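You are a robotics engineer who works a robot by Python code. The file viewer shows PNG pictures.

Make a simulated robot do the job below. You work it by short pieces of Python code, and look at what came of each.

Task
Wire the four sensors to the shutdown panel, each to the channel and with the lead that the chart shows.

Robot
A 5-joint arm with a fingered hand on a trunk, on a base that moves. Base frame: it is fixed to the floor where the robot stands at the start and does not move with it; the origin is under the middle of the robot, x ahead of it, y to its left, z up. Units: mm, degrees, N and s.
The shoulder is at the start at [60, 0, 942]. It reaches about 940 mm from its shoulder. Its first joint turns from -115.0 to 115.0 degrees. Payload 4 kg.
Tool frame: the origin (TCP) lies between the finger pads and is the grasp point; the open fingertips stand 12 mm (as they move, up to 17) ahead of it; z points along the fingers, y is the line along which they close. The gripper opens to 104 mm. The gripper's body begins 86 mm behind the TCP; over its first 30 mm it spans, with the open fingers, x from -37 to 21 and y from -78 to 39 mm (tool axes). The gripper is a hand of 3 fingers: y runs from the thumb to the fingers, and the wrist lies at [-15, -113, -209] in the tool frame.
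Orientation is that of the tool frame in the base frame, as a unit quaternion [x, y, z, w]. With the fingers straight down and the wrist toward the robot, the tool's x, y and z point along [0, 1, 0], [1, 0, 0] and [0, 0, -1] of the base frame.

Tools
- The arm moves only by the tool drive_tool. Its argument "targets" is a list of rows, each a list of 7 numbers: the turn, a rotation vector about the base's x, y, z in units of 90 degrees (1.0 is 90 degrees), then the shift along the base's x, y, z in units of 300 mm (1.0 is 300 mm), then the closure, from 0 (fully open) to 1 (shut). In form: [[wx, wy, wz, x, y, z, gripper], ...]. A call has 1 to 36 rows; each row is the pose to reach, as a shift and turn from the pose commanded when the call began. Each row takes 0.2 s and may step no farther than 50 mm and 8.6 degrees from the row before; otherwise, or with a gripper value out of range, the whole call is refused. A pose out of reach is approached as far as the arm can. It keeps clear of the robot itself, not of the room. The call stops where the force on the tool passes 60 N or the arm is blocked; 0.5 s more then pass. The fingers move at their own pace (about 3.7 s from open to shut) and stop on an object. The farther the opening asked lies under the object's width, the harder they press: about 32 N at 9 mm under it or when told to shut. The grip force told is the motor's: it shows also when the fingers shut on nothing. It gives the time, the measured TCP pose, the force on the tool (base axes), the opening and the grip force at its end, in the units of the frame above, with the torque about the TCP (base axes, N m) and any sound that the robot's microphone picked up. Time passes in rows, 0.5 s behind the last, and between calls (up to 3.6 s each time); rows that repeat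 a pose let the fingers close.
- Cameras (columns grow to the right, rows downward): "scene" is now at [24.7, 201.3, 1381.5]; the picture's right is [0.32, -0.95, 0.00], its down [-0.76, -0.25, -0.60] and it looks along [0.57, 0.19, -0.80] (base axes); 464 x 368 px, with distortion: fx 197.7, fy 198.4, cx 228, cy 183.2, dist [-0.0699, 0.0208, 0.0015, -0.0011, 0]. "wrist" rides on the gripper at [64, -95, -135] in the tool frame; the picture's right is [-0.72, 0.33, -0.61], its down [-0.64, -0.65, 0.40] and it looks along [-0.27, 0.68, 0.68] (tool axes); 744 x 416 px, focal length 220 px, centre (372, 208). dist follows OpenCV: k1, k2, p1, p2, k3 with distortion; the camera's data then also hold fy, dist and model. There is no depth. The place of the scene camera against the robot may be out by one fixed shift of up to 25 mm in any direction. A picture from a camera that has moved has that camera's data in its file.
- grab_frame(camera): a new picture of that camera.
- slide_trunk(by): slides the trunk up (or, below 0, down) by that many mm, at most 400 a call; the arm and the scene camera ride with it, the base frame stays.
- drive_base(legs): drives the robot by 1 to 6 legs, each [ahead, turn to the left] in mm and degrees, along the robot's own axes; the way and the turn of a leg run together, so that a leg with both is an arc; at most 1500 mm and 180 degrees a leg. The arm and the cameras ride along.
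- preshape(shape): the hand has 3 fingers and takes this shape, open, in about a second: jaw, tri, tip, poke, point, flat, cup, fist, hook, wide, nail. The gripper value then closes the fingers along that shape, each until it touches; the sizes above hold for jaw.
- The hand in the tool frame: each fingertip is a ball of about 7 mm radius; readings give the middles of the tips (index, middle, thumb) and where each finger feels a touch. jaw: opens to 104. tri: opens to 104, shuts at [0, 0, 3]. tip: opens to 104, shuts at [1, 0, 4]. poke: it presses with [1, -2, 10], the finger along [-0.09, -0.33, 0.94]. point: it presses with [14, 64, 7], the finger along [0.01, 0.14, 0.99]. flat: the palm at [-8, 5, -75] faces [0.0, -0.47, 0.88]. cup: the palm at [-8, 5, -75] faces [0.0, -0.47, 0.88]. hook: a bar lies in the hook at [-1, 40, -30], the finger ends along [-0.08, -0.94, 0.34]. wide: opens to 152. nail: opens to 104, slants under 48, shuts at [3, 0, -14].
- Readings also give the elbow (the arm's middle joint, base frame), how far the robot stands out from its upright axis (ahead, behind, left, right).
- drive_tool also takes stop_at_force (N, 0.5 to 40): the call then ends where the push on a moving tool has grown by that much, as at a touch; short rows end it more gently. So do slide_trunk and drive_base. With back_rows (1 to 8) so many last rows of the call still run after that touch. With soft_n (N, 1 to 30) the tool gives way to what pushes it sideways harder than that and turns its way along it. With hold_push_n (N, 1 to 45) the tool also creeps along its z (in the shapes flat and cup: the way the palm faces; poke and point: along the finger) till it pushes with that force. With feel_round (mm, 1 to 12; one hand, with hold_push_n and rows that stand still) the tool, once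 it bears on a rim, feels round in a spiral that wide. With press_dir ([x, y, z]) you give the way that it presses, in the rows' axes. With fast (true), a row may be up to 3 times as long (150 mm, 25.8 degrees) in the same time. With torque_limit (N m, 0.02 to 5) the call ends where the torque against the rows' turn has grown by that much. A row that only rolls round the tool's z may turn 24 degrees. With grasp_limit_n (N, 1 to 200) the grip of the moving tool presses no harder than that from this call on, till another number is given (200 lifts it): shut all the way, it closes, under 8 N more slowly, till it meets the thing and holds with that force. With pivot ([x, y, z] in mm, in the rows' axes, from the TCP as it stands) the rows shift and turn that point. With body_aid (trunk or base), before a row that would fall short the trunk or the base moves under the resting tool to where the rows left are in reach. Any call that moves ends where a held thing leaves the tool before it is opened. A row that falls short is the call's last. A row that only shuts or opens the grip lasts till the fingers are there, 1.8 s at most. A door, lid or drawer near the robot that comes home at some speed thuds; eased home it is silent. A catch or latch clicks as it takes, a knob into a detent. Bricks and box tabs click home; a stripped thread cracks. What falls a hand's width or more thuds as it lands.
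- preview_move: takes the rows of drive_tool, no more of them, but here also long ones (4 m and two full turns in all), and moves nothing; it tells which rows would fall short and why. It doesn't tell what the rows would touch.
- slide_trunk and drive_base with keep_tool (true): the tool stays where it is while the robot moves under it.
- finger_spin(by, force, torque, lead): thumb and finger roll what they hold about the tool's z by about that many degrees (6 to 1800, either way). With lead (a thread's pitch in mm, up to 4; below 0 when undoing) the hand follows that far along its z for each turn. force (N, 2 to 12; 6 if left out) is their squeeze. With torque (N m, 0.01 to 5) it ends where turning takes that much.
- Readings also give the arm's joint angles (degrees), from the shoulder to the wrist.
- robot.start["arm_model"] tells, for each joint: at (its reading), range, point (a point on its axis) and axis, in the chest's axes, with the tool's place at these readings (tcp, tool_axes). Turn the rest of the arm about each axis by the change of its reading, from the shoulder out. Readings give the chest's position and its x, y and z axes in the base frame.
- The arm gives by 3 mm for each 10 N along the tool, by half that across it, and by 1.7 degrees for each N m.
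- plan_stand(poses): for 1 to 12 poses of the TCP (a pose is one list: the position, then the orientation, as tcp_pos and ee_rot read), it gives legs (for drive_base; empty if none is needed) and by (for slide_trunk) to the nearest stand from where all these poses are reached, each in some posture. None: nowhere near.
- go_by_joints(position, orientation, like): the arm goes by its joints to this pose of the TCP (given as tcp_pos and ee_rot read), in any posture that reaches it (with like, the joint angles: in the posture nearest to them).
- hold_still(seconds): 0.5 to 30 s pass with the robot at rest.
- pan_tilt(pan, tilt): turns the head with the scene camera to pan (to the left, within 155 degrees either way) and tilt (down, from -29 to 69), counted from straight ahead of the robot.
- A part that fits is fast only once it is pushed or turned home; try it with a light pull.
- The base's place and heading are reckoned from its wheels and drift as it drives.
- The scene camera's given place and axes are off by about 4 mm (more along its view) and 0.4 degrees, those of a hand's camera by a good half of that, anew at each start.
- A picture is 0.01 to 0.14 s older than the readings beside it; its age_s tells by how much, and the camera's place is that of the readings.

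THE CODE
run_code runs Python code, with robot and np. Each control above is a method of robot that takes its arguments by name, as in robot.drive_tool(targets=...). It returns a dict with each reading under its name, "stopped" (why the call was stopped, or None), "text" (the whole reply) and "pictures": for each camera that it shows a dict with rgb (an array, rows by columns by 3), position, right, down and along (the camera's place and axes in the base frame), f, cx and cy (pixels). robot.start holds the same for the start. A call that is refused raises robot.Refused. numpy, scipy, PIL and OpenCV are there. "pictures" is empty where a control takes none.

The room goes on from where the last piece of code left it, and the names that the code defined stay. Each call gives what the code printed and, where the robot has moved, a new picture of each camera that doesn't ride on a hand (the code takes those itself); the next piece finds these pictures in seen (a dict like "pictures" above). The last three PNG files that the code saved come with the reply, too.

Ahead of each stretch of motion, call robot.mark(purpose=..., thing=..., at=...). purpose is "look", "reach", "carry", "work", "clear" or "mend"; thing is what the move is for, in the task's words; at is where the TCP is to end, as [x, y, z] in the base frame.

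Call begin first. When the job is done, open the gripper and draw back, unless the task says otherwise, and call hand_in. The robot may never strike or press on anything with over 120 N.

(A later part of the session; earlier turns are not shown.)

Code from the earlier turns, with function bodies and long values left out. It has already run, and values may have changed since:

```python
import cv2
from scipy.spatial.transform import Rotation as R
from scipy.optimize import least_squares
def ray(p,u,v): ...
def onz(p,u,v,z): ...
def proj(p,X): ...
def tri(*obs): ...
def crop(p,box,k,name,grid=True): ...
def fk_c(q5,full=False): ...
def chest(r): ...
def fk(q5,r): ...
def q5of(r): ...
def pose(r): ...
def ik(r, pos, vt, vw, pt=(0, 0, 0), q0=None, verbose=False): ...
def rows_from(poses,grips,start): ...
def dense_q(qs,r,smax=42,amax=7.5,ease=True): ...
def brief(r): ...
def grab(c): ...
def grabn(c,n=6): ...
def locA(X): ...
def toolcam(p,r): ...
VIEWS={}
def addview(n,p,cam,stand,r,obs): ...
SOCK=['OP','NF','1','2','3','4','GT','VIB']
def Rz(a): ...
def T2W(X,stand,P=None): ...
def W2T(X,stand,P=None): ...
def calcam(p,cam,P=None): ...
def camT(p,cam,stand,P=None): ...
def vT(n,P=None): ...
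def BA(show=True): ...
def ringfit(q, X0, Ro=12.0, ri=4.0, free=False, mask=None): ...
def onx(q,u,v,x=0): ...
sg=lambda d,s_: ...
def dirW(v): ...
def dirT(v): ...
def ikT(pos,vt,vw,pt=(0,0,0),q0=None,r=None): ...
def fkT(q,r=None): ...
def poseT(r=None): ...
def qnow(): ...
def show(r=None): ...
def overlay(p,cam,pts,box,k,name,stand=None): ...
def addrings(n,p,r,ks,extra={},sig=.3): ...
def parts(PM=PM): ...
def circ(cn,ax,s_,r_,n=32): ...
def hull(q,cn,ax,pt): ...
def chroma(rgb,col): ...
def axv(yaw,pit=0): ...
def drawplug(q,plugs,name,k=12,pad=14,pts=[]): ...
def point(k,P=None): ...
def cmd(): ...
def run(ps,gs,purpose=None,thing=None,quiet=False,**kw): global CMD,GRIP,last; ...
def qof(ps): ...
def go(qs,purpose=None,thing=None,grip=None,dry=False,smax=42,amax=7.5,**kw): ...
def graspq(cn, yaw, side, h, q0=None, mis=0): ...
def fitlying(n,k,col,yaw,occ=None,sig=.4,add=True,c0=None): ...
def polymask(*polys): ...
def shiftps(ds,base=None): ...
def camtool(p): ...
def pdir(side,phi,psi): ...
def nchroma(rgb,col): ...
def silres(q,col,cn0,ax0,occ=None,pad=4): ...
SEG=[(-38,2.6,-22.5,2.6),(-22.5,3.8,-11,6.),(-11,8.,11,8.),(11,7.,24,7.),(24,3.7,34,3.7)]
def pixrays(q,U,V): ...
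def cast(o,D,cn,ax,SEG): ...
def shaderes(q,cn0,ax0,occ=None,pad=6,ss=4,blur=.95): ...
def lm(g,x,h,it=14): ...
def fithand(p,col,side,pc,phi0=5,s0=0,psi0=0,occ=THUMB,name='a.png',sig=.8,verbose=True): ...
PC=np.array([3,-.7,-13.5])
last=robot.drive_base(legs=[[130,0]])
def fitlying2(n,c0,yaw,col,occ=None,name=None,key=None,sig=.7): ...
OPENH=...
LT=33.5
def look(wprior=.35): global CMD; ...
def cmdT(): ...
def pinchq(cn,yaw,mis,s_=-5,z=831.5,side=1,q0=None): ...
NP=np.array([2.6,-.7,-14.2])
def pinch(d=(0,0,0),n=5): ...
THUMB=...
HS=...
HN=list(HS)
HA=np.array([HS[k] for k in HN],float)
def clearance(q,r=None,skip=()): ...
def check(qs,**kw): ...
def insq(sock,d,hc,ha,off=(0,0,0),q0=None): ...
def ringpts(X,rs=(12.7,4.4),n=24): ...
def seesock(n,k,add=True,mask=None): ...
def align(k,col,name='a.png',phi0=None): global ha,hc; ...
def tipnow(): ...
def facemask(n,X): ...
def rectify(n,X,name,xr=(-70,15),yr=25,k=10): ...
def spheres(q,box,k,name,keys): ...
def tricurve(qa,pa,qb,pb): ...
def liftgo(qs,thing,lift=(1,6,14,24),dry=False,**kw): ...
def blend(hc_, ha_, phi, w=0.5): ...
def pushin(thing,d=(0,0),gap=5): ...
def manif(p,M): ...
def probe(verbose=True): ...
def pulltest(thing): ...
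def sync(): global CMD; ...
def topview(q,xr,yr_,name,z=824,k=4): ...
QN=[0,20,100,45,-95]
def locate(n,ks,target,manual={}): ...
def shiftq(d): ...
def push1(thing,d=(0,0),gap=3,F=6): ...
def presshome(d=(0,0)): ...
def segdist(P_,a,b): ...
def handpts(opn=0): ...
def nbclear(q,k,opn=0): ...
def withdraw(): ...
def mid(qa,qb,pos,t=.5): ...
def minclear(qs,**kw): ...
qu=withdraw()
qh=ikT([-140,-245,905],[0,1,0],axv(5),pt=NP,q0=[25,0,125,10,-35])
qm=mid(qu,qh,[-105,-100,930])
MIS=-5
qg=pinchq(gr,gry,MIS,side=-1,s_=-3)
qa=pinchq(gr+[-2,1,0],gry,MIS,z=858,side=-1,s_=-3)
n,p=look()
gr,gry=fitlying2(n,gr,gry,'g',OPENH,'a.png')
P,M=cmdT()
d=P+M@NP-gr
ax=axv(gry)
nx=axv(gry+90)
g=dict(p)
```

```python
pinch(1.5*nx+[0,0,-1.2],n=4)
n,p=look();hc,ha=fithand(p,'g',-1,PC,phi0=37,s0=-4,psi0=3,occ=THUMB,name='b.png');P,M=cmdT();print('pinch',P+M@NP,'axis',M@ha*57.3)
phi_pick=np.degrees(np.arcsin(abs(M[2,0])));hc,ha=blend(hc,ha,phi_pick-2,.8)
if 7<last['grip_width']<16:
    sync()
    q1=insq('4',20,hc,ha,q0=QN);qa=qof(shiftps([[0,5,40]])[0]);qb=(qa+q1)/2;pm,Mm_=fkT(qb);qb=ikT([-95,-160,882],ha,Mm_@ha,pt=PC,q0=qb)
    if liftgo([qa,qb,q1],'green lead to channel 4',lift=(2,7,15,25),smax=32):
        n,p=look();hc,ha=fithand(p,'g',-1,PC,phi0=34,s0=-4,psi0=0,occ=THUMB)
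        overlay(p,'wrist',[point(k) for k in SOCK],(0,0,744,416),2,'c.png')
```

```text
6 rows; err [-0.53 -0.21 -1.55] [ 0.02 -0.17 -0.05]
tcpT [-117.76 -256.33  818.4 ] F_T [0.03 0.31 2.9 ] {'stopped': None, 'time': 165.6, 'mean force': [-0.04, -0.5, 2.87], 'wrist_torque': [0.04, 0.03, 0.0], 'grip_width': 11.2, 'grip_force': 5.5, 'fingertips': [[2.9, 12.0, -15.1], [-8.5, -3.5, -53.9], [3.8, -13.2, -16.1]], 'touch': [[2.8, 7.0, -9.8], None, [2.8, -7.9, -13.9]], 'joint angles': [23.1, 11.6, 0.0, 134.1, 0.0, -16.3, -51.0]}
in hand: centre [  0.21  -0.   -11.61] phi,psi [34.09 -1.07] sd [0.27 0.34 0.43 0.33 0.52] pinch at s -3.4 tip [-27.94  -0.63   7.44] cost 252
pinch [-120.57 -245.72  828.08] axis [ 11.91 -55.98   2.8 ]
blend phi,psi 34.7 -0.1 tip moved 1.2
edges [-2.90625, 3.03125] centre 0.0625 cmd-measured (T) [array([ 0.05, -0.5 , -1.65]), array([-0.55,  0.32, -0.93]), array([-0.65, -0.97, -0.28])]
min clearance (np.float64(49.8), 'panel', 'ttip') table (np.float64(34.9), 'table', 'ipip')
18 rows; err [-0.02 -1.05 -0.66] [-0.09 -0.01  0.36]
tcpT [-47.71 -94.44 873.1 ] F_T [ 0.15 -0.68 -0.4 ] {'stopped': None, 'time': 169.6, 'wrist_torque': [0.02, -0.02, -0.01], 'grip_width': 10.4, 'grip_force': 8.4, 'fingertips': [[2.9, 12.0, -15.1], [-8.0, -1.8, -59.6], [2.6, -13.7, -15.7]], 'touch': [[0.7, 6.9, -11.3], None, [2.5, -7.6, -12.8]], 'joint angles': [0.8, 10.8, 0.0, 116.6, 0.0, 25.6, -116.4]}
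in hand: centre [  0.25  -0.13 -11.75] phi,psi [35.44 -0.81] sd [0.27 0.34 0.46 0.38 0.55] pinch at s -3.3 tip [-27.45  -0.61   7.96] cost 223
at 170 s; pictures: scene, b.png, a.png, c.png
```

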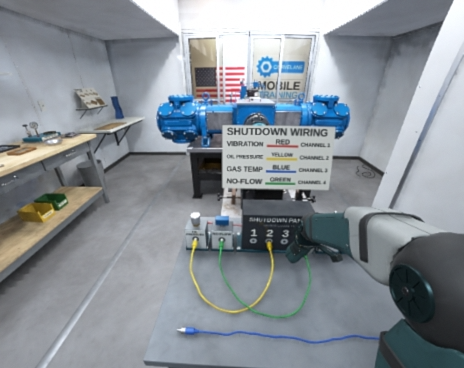

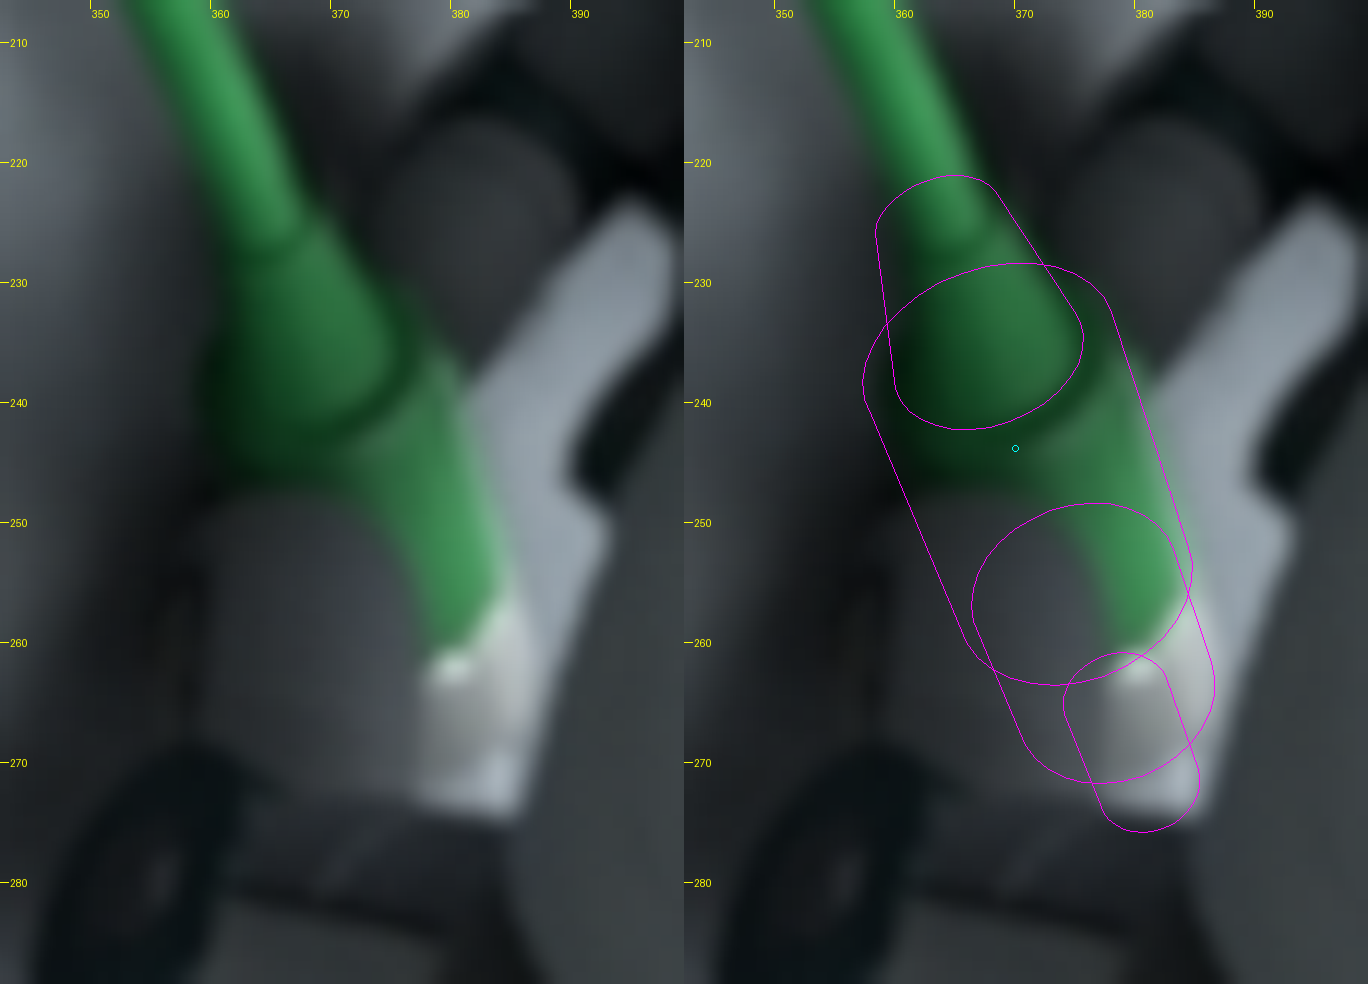

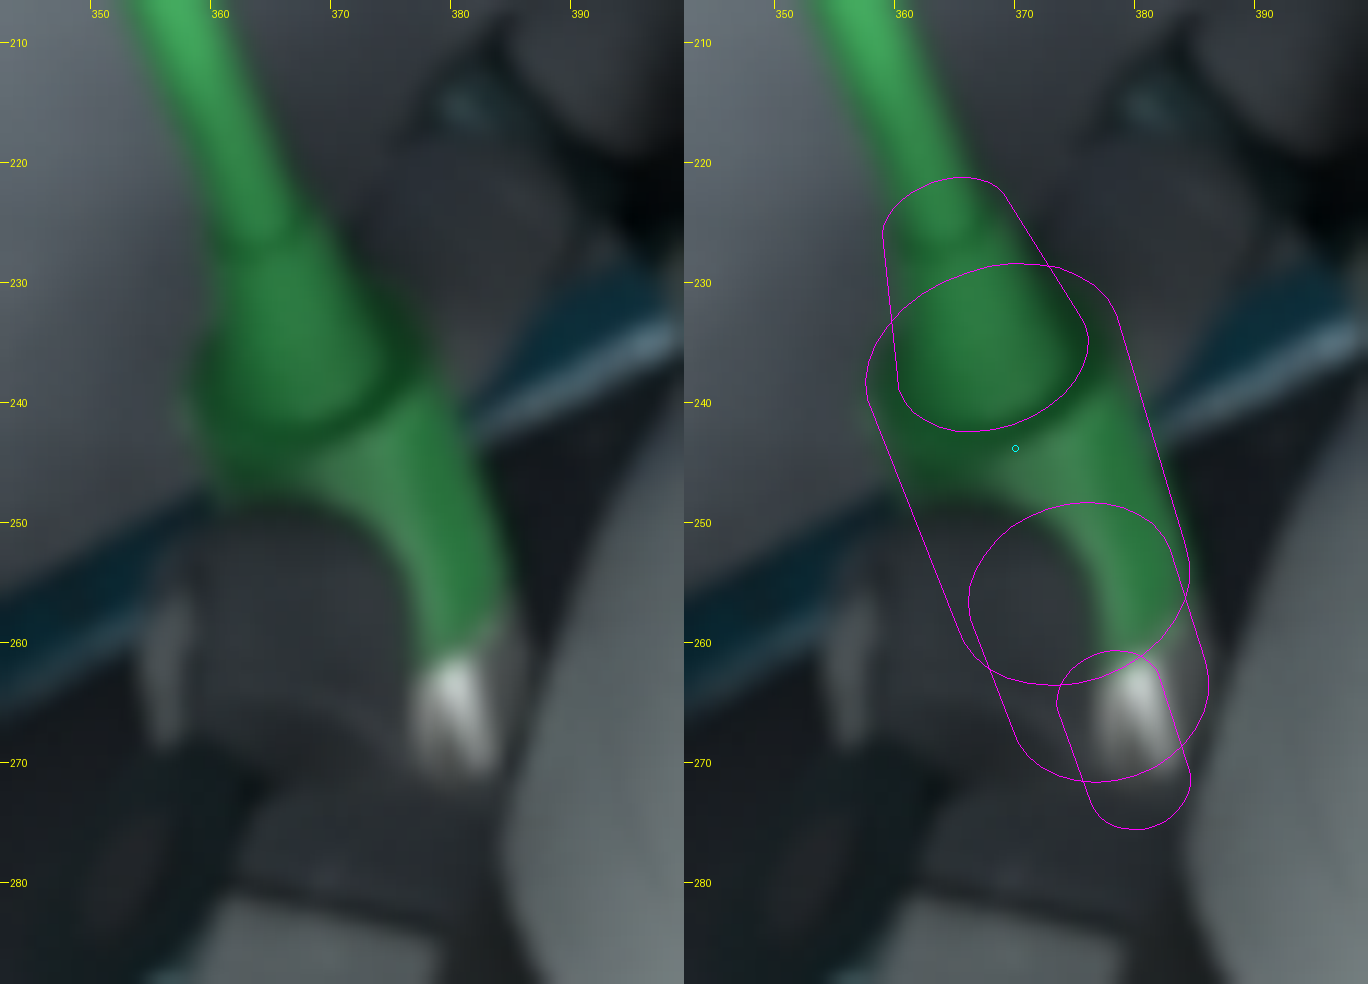

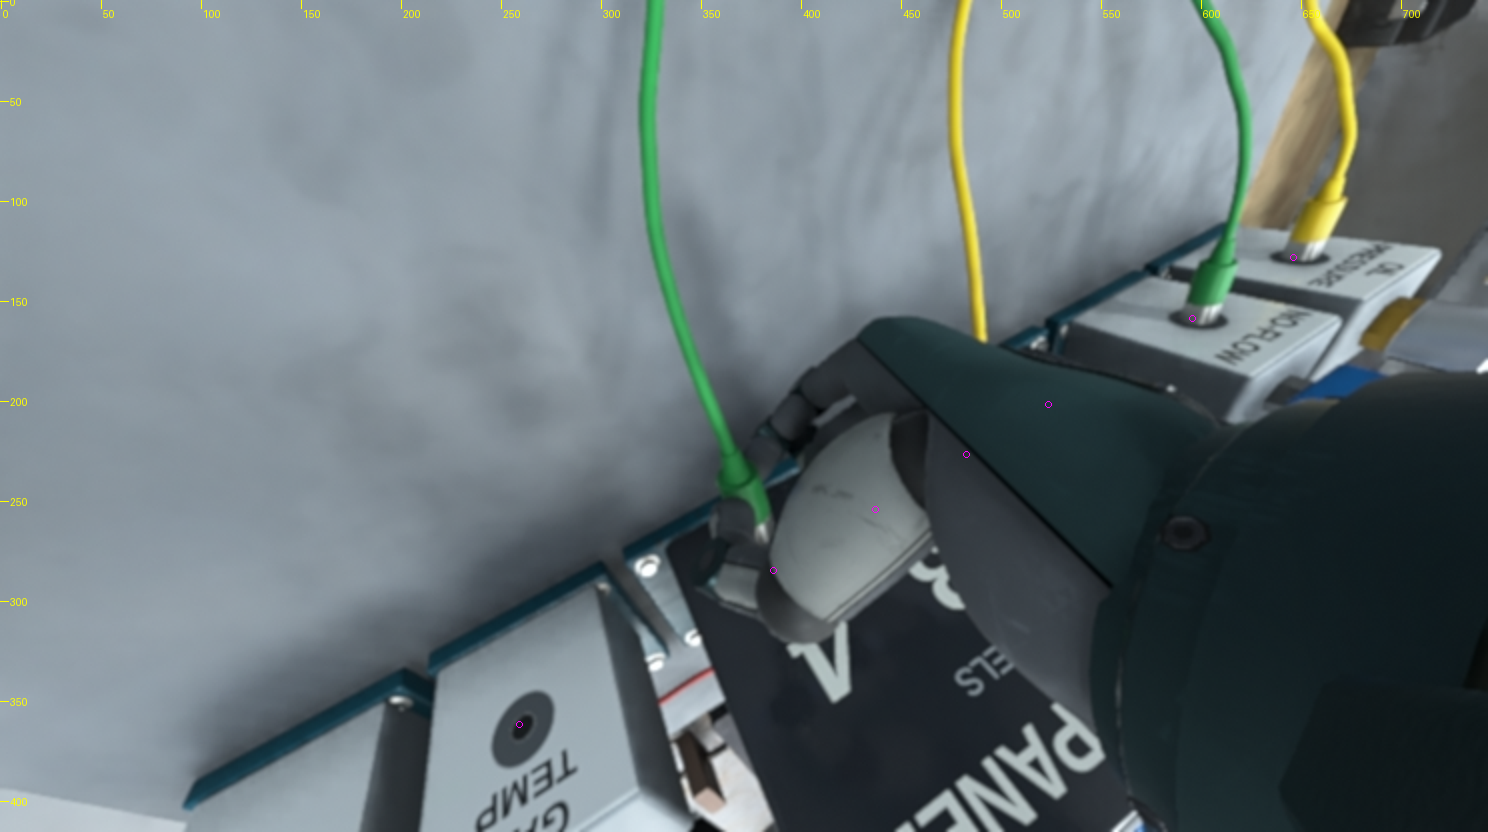

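```python
PLUGGED={'OP','NF','2'}
def locate(n,ks,target,manual={},name=None):
    q=vT(n);obs={};T0=point(target)
    def solve():
        def f(d):
            Rm=R.from_rotvec(np.radians(d[3:])).as_matrix()
            return np.r_[np.concatenate([(proj(q,T0+Rm@(point(k)-T0)+d[:3])[0]-np.array(o[:2]))/o[2] for k,o in obs.items()]),d/[1.8,2,1.2,.25,.25,.25]]
        return least_squares(f,np.zeros(6))
    for k in ks:
        if k in PLUGGED:
            X1=point(k)
            for _ in range(3):
                m=np.zeros((416,744),np.uint8)
                for pt in SEG[:4]:
                    pp,h=hull(q,X1+[-23,0,0],np.array([1.,0,0]),pt);cv2.fillPoly(m,[np.round(pp[h.vertices]).astype(np.int32)],1)
                uv,x,e=ringfit(q,X1,*((13.8,4.6) if k in '1234' else (12.8,3.7)),mask=cv2.dilate(m,np.ones((3,3),np.uint8))==0)
                o_,d_=ray(q,*uv);X1=o_+d_*((point(k)-o_)@d_)
            print('plugged',k,uv,round(e,1));obs[k]=(*uv,.6);VIEWS[n]['obs'][k]=(*uv,1.)
        else:
            seesock(n,k);obs[k]=(*VIEWS[n]['obs'][k][:2],.4)
    obs.update(manual);o=solve()
    print('offset',o.x,'sd',np.sqrt(np.diag(np.linalg.inv(o.jac.T@o.jac)))[:3],'res',o.fun[:-6]);return T0+o.x[:3]
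X=locate(n,['GT','NF','OP'],'4');hc,ha=blend(hc,ha,36,.5);P,M=cmdT();print('tip-sock',P+M@(hc+LT*ha)-X,'tip',P+M@(hc+LT*ha),'axis',M@ha*57.3)
hc0,ha0=hc,ha
if np.abs(X-point('4')).max()<4:
    q1=ikT(X+[-3,0,0],ha,[1,0,0],pt=hc+LT*ha,q0=q5of(last))
    go([q1],smax=12)
    n,p=look();hc,ha=fithand(p,'g',-1,PC,phi0=35,s0=-3.5,psi0=0,occ=THUMB);hc,ha=blend(hc,ha,35.7,.6)
    X=locate(n,['GT','NF','OP'],'4');P,M=cmdT();print('tip-sock',P+M@(hc+LT*ha)-X,P+M@(hc0+LT*ha0)-X,'tip',P+M@(hc+LT*ha),'axis',M@ha*57.3)
```

```text
socket GT seen at [   2.03 -204.95  881.17] model [   0.27 -205.51  880.45] rms 6.7
plugged NF [597.93 158.87] 8.8
plugged OP [648.49 128.14] 9.0
offset [ 0.58  1.07  1.4   0.05 -0.    0.07] sd [0.71 0.55 0.46] res [-0.09 -0.16 -0.42  0.04  0.15 -0.02]
blend phi,psi 35.7 -0.4 tip moved 0.5
tip-sock [-21.44  -1.84  -1.77] tip [-20.86 -87.61 880.1 ] axis [57.29 -0.6  -0.56]
2 rows; err [ 1.09 -0.05 -0.37] [ 0.07  0.07 -0.13]
tcpT [-28.22 -92.28 874.7 ] F_T [ 0.15  0.24 -0.3 ] {'stopped': None, 'time': 170.4, 'wrist_torque': [0.03, 0.01, 0.02], 'grip_width': 10.4, 'grip_force': 9.2, 'fingertips': [[3.3, 10.6, -13.8], [-8.0, -1.8, -59.6], [2.6, -13.7, -15.7]], 'touch': [[1.9, 7.4, -11.6], None, [1.4, -7.6, -13.0]], 'joint angles': [0.6, 13.2, 0.0, 113.3, 0.0, 26.1, -116.6]}
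in hand: centre [  0.08  -0.48 -11.71] phi,psi [34.62 -0.9 ] sd [0.28 0.36 0.46 0.5  0.76] pinch at s -3.4 tip [-27.89  -1.02   7.61] cost 170
blend phi,psi 35.3 0.0 tip moved 1.3
socket GT seen at [   2.12 -204.24  880.93] model [   0.27 -205.51  880.45] rms 8.1
plugged NF [601.66 145.87] 8.9
plugged OP [653.65 115.7 ] 10.3
offset [ 0.66  1.78  1.02 -0.03 -0.    0.12] sd [0.67 0.57 0.47] res [-0.14 -0.14 -0.38  0.11  0.2   0.01]
tip-sock [-1.77 -0.43  0.24] [-2.49 -0.6  -0.03] tip [ -1.1  -85.49 881.74] axis [57.3   0.48 -0.06]
at 170 s; pictures: scene, a.png
```

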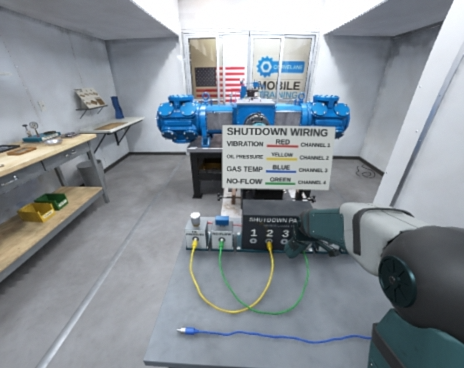

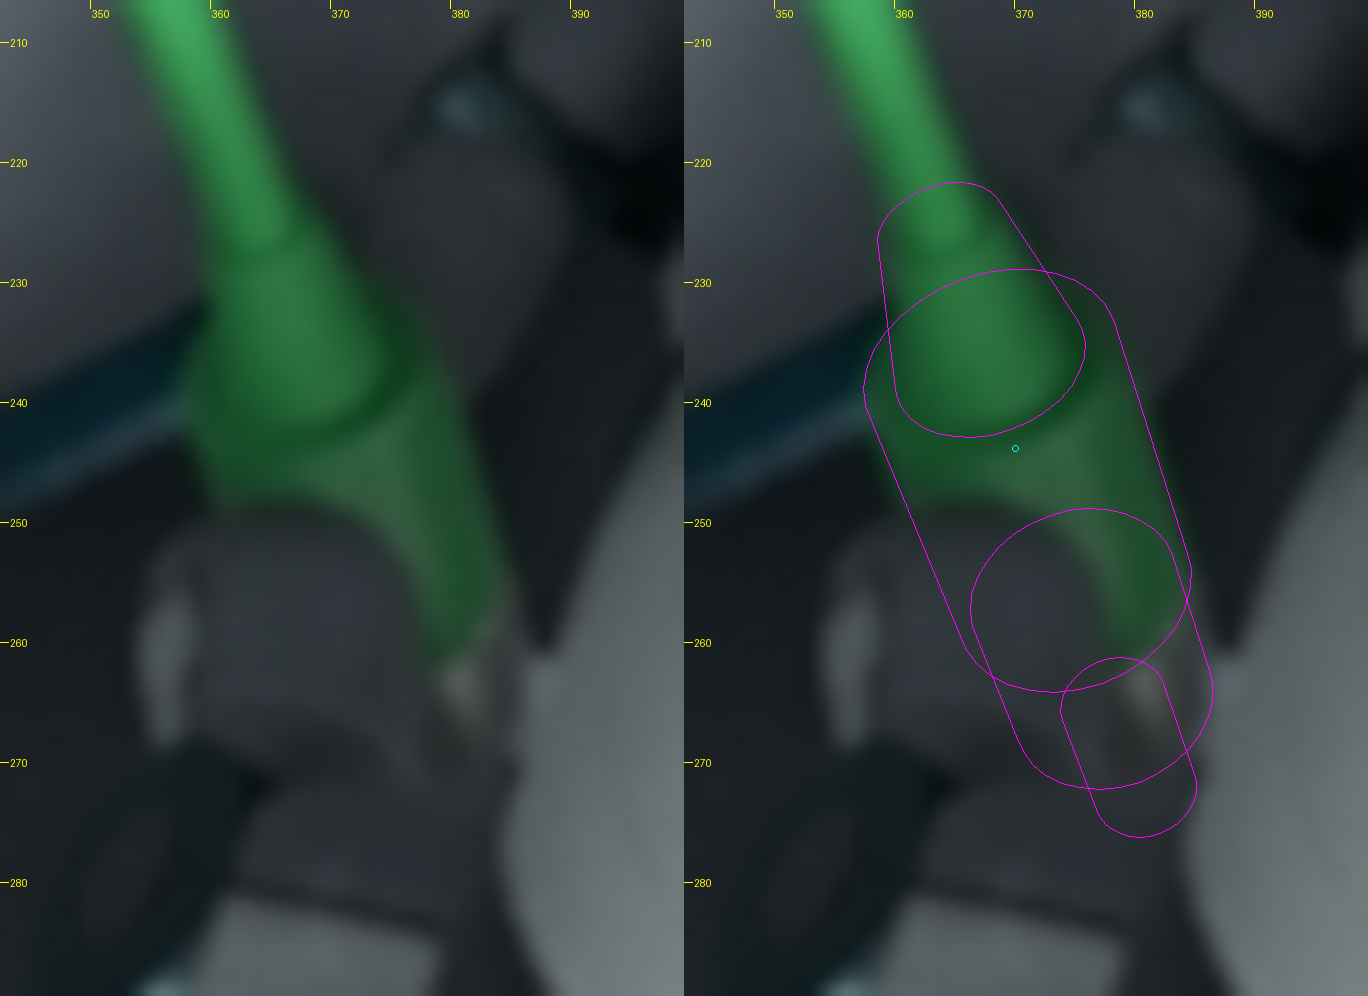

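```python
t,F=push1('green plug into channel 4',(0,0),gap=2.2)
if t[0]>3.5:
    if presshome() and pulltest('green plug in channel 4'):
        run(shiftps([[.7,0,0]]),0.76,'clear','green plug in channel 4');PLUGGED.add('4')
n,p=look();crop(p,(0,0,744,416),2,'a.png')
S=grabn('scene');crop(S,(140,190,464,368),4,'c.png')
```

```text
7 rows; err [-1.56  1.52  1.11] [-0.01 -0.02  0.2 ]
tcpT [-19.8  -90.51 875.8 ] F_T [-1.56  2.42 -3.  ] {'stopped': "stopped in row 7: the force on the tool changed by as much as was asked; the commanded pose now lies on the row's line, as far along as the tool got", 'time': 172.5, 'wrist_torque': [0.06, 0.06, 0.06], 'grip_width': 8.1, 'grip_force': 32.0, 'fingertips': [[3.2, 11.1, -13.7], [-7.7, -3.1, -57.3], [3.1, -14.6, -14.1]], 'touch': [[0.1, 6.4, -8.6], None, [0.7, -8.5, -8.7]], 'joint angles': [0.4, 14.3, 0.0, 111.6, 0.0, 26.6, -116.5], 'stopped in row 7': "the force on the tool changed by as much as was asked; the commanded pose now lies on the row's line, as far along as the tool got"}
tip [7.15 1.19 1.35]
8 rows; err [ 7.72  0.28 -0.9 ] [-0.12  0.38  0.09]
tcpT [-12.08 -90.24 874.9 ] F_T [-20.44   2.13  -1.9 ] {'stopped': None, 'time': 174.5, 'mean force': [4.89, 11.97, -3.46], 'wrist_torque': [-0.05, 0.09, 0.15], 'grip_width': 8.6, 'grip_force': 32.1, 'fingertips': [[3.2, 11.1, -13.7], [-7.7, -3.1, -57.3], [5.0, -14.3, -14.8]], 'touch': [[-1.1, 6.0, -7.6], None, [2.5, -8.7, -9.5]], 'joint angles': [0.4, 15.9, 0.0, 109.4, 0.0, 27.7, -116.7], 'heard': 'snap'}
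tip [14.91  1.52  0.25]
8 rows; err [-3.96 -2.    0.3 ] [-0.12 -0.51 -0.04]
tcpT [-16.04 -92.24 875.2 ] F_T [ 3.95  1.59 -1.1 ] {'stopped': None, 'time': 176.2, 'mean force': [1.04, -1.55, -2.24], 'wrist_torque': [0.03, 0.0, -0.01], 'grip_width': 7.1, 'grip_force': 31.9, 'fingertips': [[3.2, 11.1, -13.7], [-7.7, -3.1, -57.3], [3.4, -13.1, -15.5]], 'touch': [[-0.2, 7.9, -8.6], None, [1.5, -8.0, -10.9]], 'joint angles': [0.5, 14.8, 0.0, 110.8, 0.0, 26.8, -116.6]}
tip [10.89 -0.49  0.78]
1 rows; err [-0.55 -0.25 -1.22] [ 0.01  0.04 -0.01]
tcpT [-16.33 -92.31 874.8 ] F_T [-1.26  0.13  0.8 ] {'stopped': None, 'time': 177.5, 'wrist_torque': [0.01, 0.0, 0.0], 'grip_width': 26.2, 'grip_force': 0.1, 'fingertips': [[1.4, 19.7, -14.8], [-9.0, -3.5, -48.0], [2.0, -20.9, -15.2]], 'joint angles': [0.5, 14.9, 0.0, 110.7, 0.0, 26.9, -116.6]}
at 178 s; pictures: scene, b.png, a.png, c.png
```

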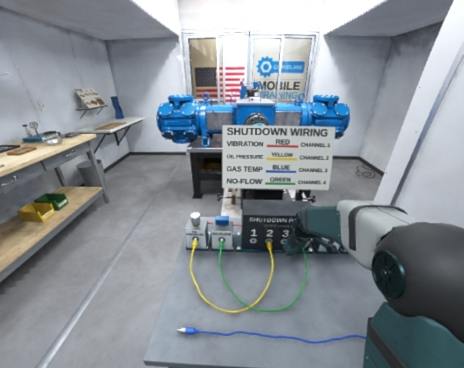

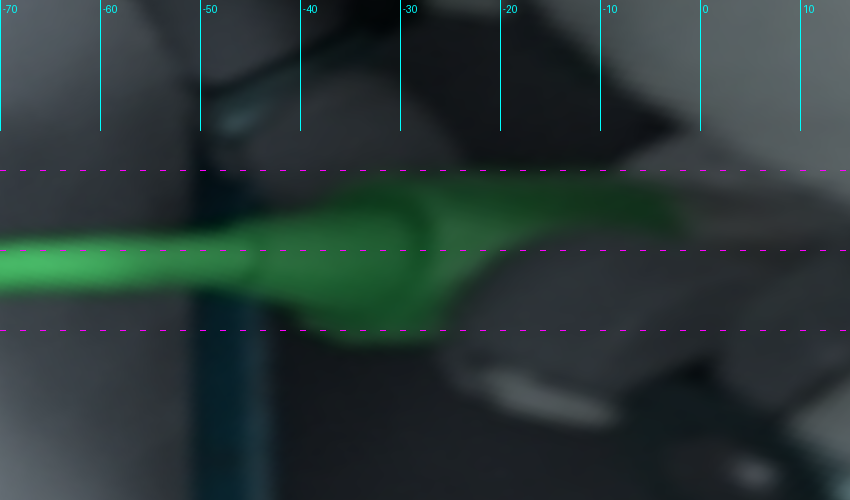

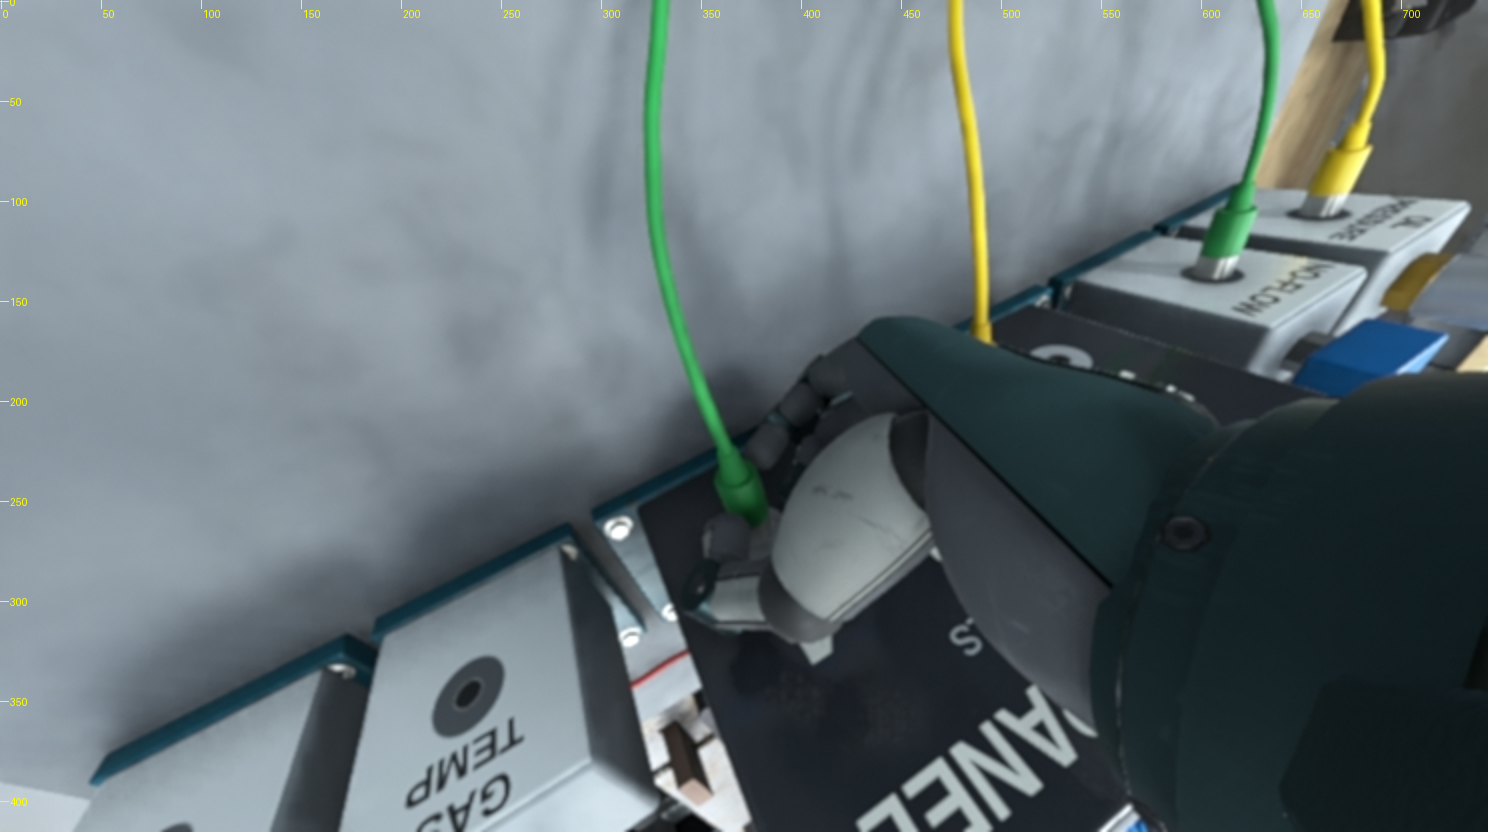

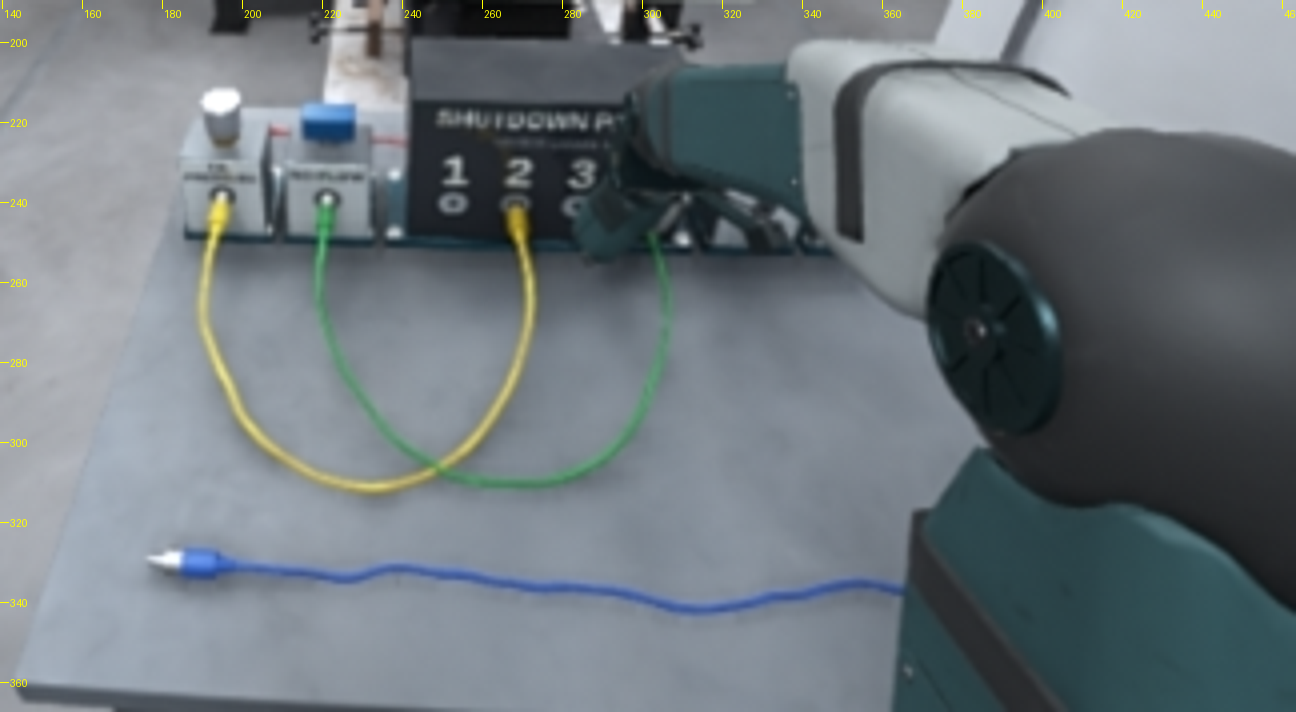

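```python
print(last['text'])
print(HS)
ps_=grabn('scene',5);crop(ps_,(0,0,464,368),3,'a.png')
pw=grabn('wrist',5);crop(pw,(0,0,744,416),2,'b.png')
```

```text
time: 177.5
tcp_pos: [697.8, 170.4, 874.8]
ee_rot: [0.613, 0.645, -0.445, -0.103]
ft_force: [0.4, 1.2, 0.8]
wrist_torque: [0.01, 0.0, 0.0]
grip_width: 26.2
grip_force: 0.1
shape: nail
fingertips: [[1.4, 19.7, -14.8], [-9.0, -3.5, -48.0], [2.0, -20.9, -15.2]]
joint angles: [0.5, 14.9, 0.0, 110.7, 0.0, 26.9, -116.6]
elbow: [845.0, 563.8, 1259.9]
joints allow a turn about the tool's z of: [0.0, 0.0]
trunk travel left (down, up): [-455.0, 535.0]
robot x, y, heading: [892.4, 745.2, -104.6]
stands out: [608.0, 286.0, 326.0, 326.0]
chest position: [891.9, 744.7, 941.8]
chest axes: [[-0.2514, -0.9679, 0.0], [0.9679, -0.2514, -0.0001], [0.0001, -0.0001, 1.0]]
head pan, tilt: [5.0, 27.9]
{'itip': (3, 11, -13, 7), 'idip': (4, 29, -21, 8), 'ipip': (7, 41, -38, 10), 'iprox': (10, 35, -55, 11), 'ikn': (12, 27, -73, 12), 'mtip': (-8, -3, -55, 8), 'mdip': (-9, 8, -40, 8), 'mpip': (-11, 30, -38, 10), 'mkn': (-14, 27, -75, 12), 'ttip': (2, -14, -15, 8), 'tip_': (1, -36, -24, 11), 'tmcp': (0, -40, -55, 13), 'tmeta': (-2, -33, -80, 19), 'tbase': (-6, -28, -108, 22), 'cam': (67, -102, -143, 20), 'brk': (40, -92, -155, 13), 'palm00': (-23, np.float64(25.0), np.float64(-92.0), 14), 'palm01': (-8, np.float64(25.0), np.float64(-92.0), 14), 'palm02': (7, np.float64(25.0), np.float64(-92.0), 14), 'palm10': (-23, np.float64(3.3333333333333357), np.float64(-104.0), 14), 'palm11': (-8, np.float64(3.3333333333333357), np.float64(-104.0), 14), 'palm12': (7, np.float64(3.3333333333333357), np.float64(-104.0), 14), 'palm20': (-23, np.float64(-18.33333333333333), np.float64(-116.0), 14), 'palm21': (-8, np.float64(-18.33333333333333), np.float64(-116.0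), 14), 'palm22': (7, np.float64(-18.33333333333333), np.float64(-116.0), 14), 'palm30': (-23, np.float64(-40.0), np.float64(-128.0), 14), 'palm31': (-8, np.float64(-40.0), np.float64(-128.0), 14), 'palm32': (7, np.float64(-40.0), np.float64(-128.0), 14), 'wr0_0': (np.float64(16.897654520034024), np.float64(-86.40254845612743), np.float64(-173.2467032610628), 12), 'wr0_1': (np.float64(12.610467441136064), np.float64(-73.62405021574575), np.float64(-182.8753055848262), 12), 'wr0_2': (np.float64(0.8976545200340293), np.float64(-64.26954025935687), np.float64(-189.9239316916968), 12), 'wr0_3': (np.float64(-15.102345479965972), np.float64(-60.845551975364074), np.float64(-192.5039079085896), 12), 'wr0_4': (np.float64(-31.10234547996597), np.float64(-64.26954025935686), np.float64(-189.9239316916968), 12), 'wr0_5': (np.float64(-42.815158401068004), np.float64(-73.62405021574574), np.float64(-182.8753055848262), 12), 'wr0_6': (np.float64(-47.102345479965976), np.float64(-86.40254845612743), np.float64(-173.2467032610628), 12), 'wr0_7': (np.float64(-42.81515840106802), np.float64(-99.1810466965091), np.float64(-163.6181009372994), 12), 'wr0_8': (np.float64(-31.10234547996599), np.float64(-108.535556652898), np.float64(-156.56947483042885), 12), 'wr0_9': (np.float64(-15.10234547996598), np.float64(-111.9595449368908), np.float64(-153.989498613536), 12), 'wr0_10': (np.float64(0.8976545200340045), np.float64(-108.53555665289801), np.float64(-156.56947483042882), 12), 'wr0_11': (np.float64(12.610467441136054), np.float64(-99.18104669650913), np.float64(-163.6181009372994), 12), 'wr1_0': (np.float64(16.89748783542072), np.float64(-71.35785732524711), np.float64(-153.28029976046642), 12), 'wr1_1': (np.float64(12.610300756522756), np.float64(-58.57935908486543), np.float64(-162.90890208422982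), 12), 'wr1_2': (np.float64(0.897487835420721), np.float64(-49.22484912847655), np.float64(-169.95752819110038), 12), 'wr1_3': (np.float64(-15.10251216457928), np.float64(-45.80086084448375), np.float64(-172.53750440799323), 12), 'wr1_4': (np.float64(-31.102512164579274), np.float64(-49.22484912847654), np.float64(-169.9575281911004), 12), 'wr1_5': (np.float64(-42.815325085681316), np.float64(-58.57935908486542), np.float64(-162.90890208422982), 12), 'wr1_6': (np.float64(-47.10251216457928), np.float64(-71.35785732524711), np.float64(-153.28029976046642), 12), 'wr1_7': (np.float64(-42.81532508568132), np.float64(-84.13635556562878), np.float64(-143.65169743670302), 12), 'wr1_8': (np.float64(-31.102512164579295), np.float64(-93.49086552201767), np.float64(-136.60307132983246), 12), 'wr1_9': (np.float64(-15.102512164579288), np.float64(-96.91485380601047), np.float64(-134.02309511293961), 12), 'wr1_10': (np.float64(0.8974878354206961), np.float64(-93.49086552201769), np.float64(-136.60307132983243), 12), 'wr1_11': (np.float64(12.610300756522745), np.float64(-84.1363555656288), np.float64(-143.65169743670302), 12), 'wr2_0': (np.float64(16.897341152961005), np.float64(-58.118529130072424), np.float64(-135.70986467994163), 12), 'wr2_1': (np.float64(12.610154074063045), np.float64(-45.340030889690745), np.float64(-145.33846700370503), 12), 'wr2_2': (np.float64(0.89734115296101), np.float64(-35.985520933301856), np.float64(-152.38709311057562), 12), 'wr2_3': (np.float64(-15.102658847038992), np.float64(-32.561532649309065), np.float64(-154.96706932746844), 12), 'wr2_4': (np.float64(-31.102658847038988), np.float64(-35.985520933301856), np.float64(-152.38709311057562), 12), 'wr2_5': (np.float64(-42.81547176814102), np.float64(-45.34003088969074), np.float64(-145.33846700370503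), 12), 'wr2_6': (np.float64(-47.102658847038995), np.float64(-58.118529130072424), np.float64(-135.70986467994163), 12), 'wr2_7': (np.float64(-42.81547176814104), np.float64(-70.8970273704541), np.float64(-126.08126235617823), 12), 'wr2_8': (np.float64(-31.10265884703901), np.float64(-80.25153732684298), np.float64(-119.03263624930766), 12), 'wr2_9': (np.float64(-15.102658847038999), np.float64(-83.67552561083579), np.float64(-116.45266003241483), 12), 'wr2_10': (np.float64(0.8973411529609852), np.float64(-80.25153732684299), np.float64(-119.03263624930764), 12), 'wr2_11': (np.float64(12.610154074063034), np.float64(-70.89702737045411), np.float64(-126.08126235617821), 12), 'wrist': (np.float64(-15.102045447662018), np.float64(-113.48299249171201), np.float64(-209.18622956213628), 52)}
at 178 s; pictures: a.png, b.png
```

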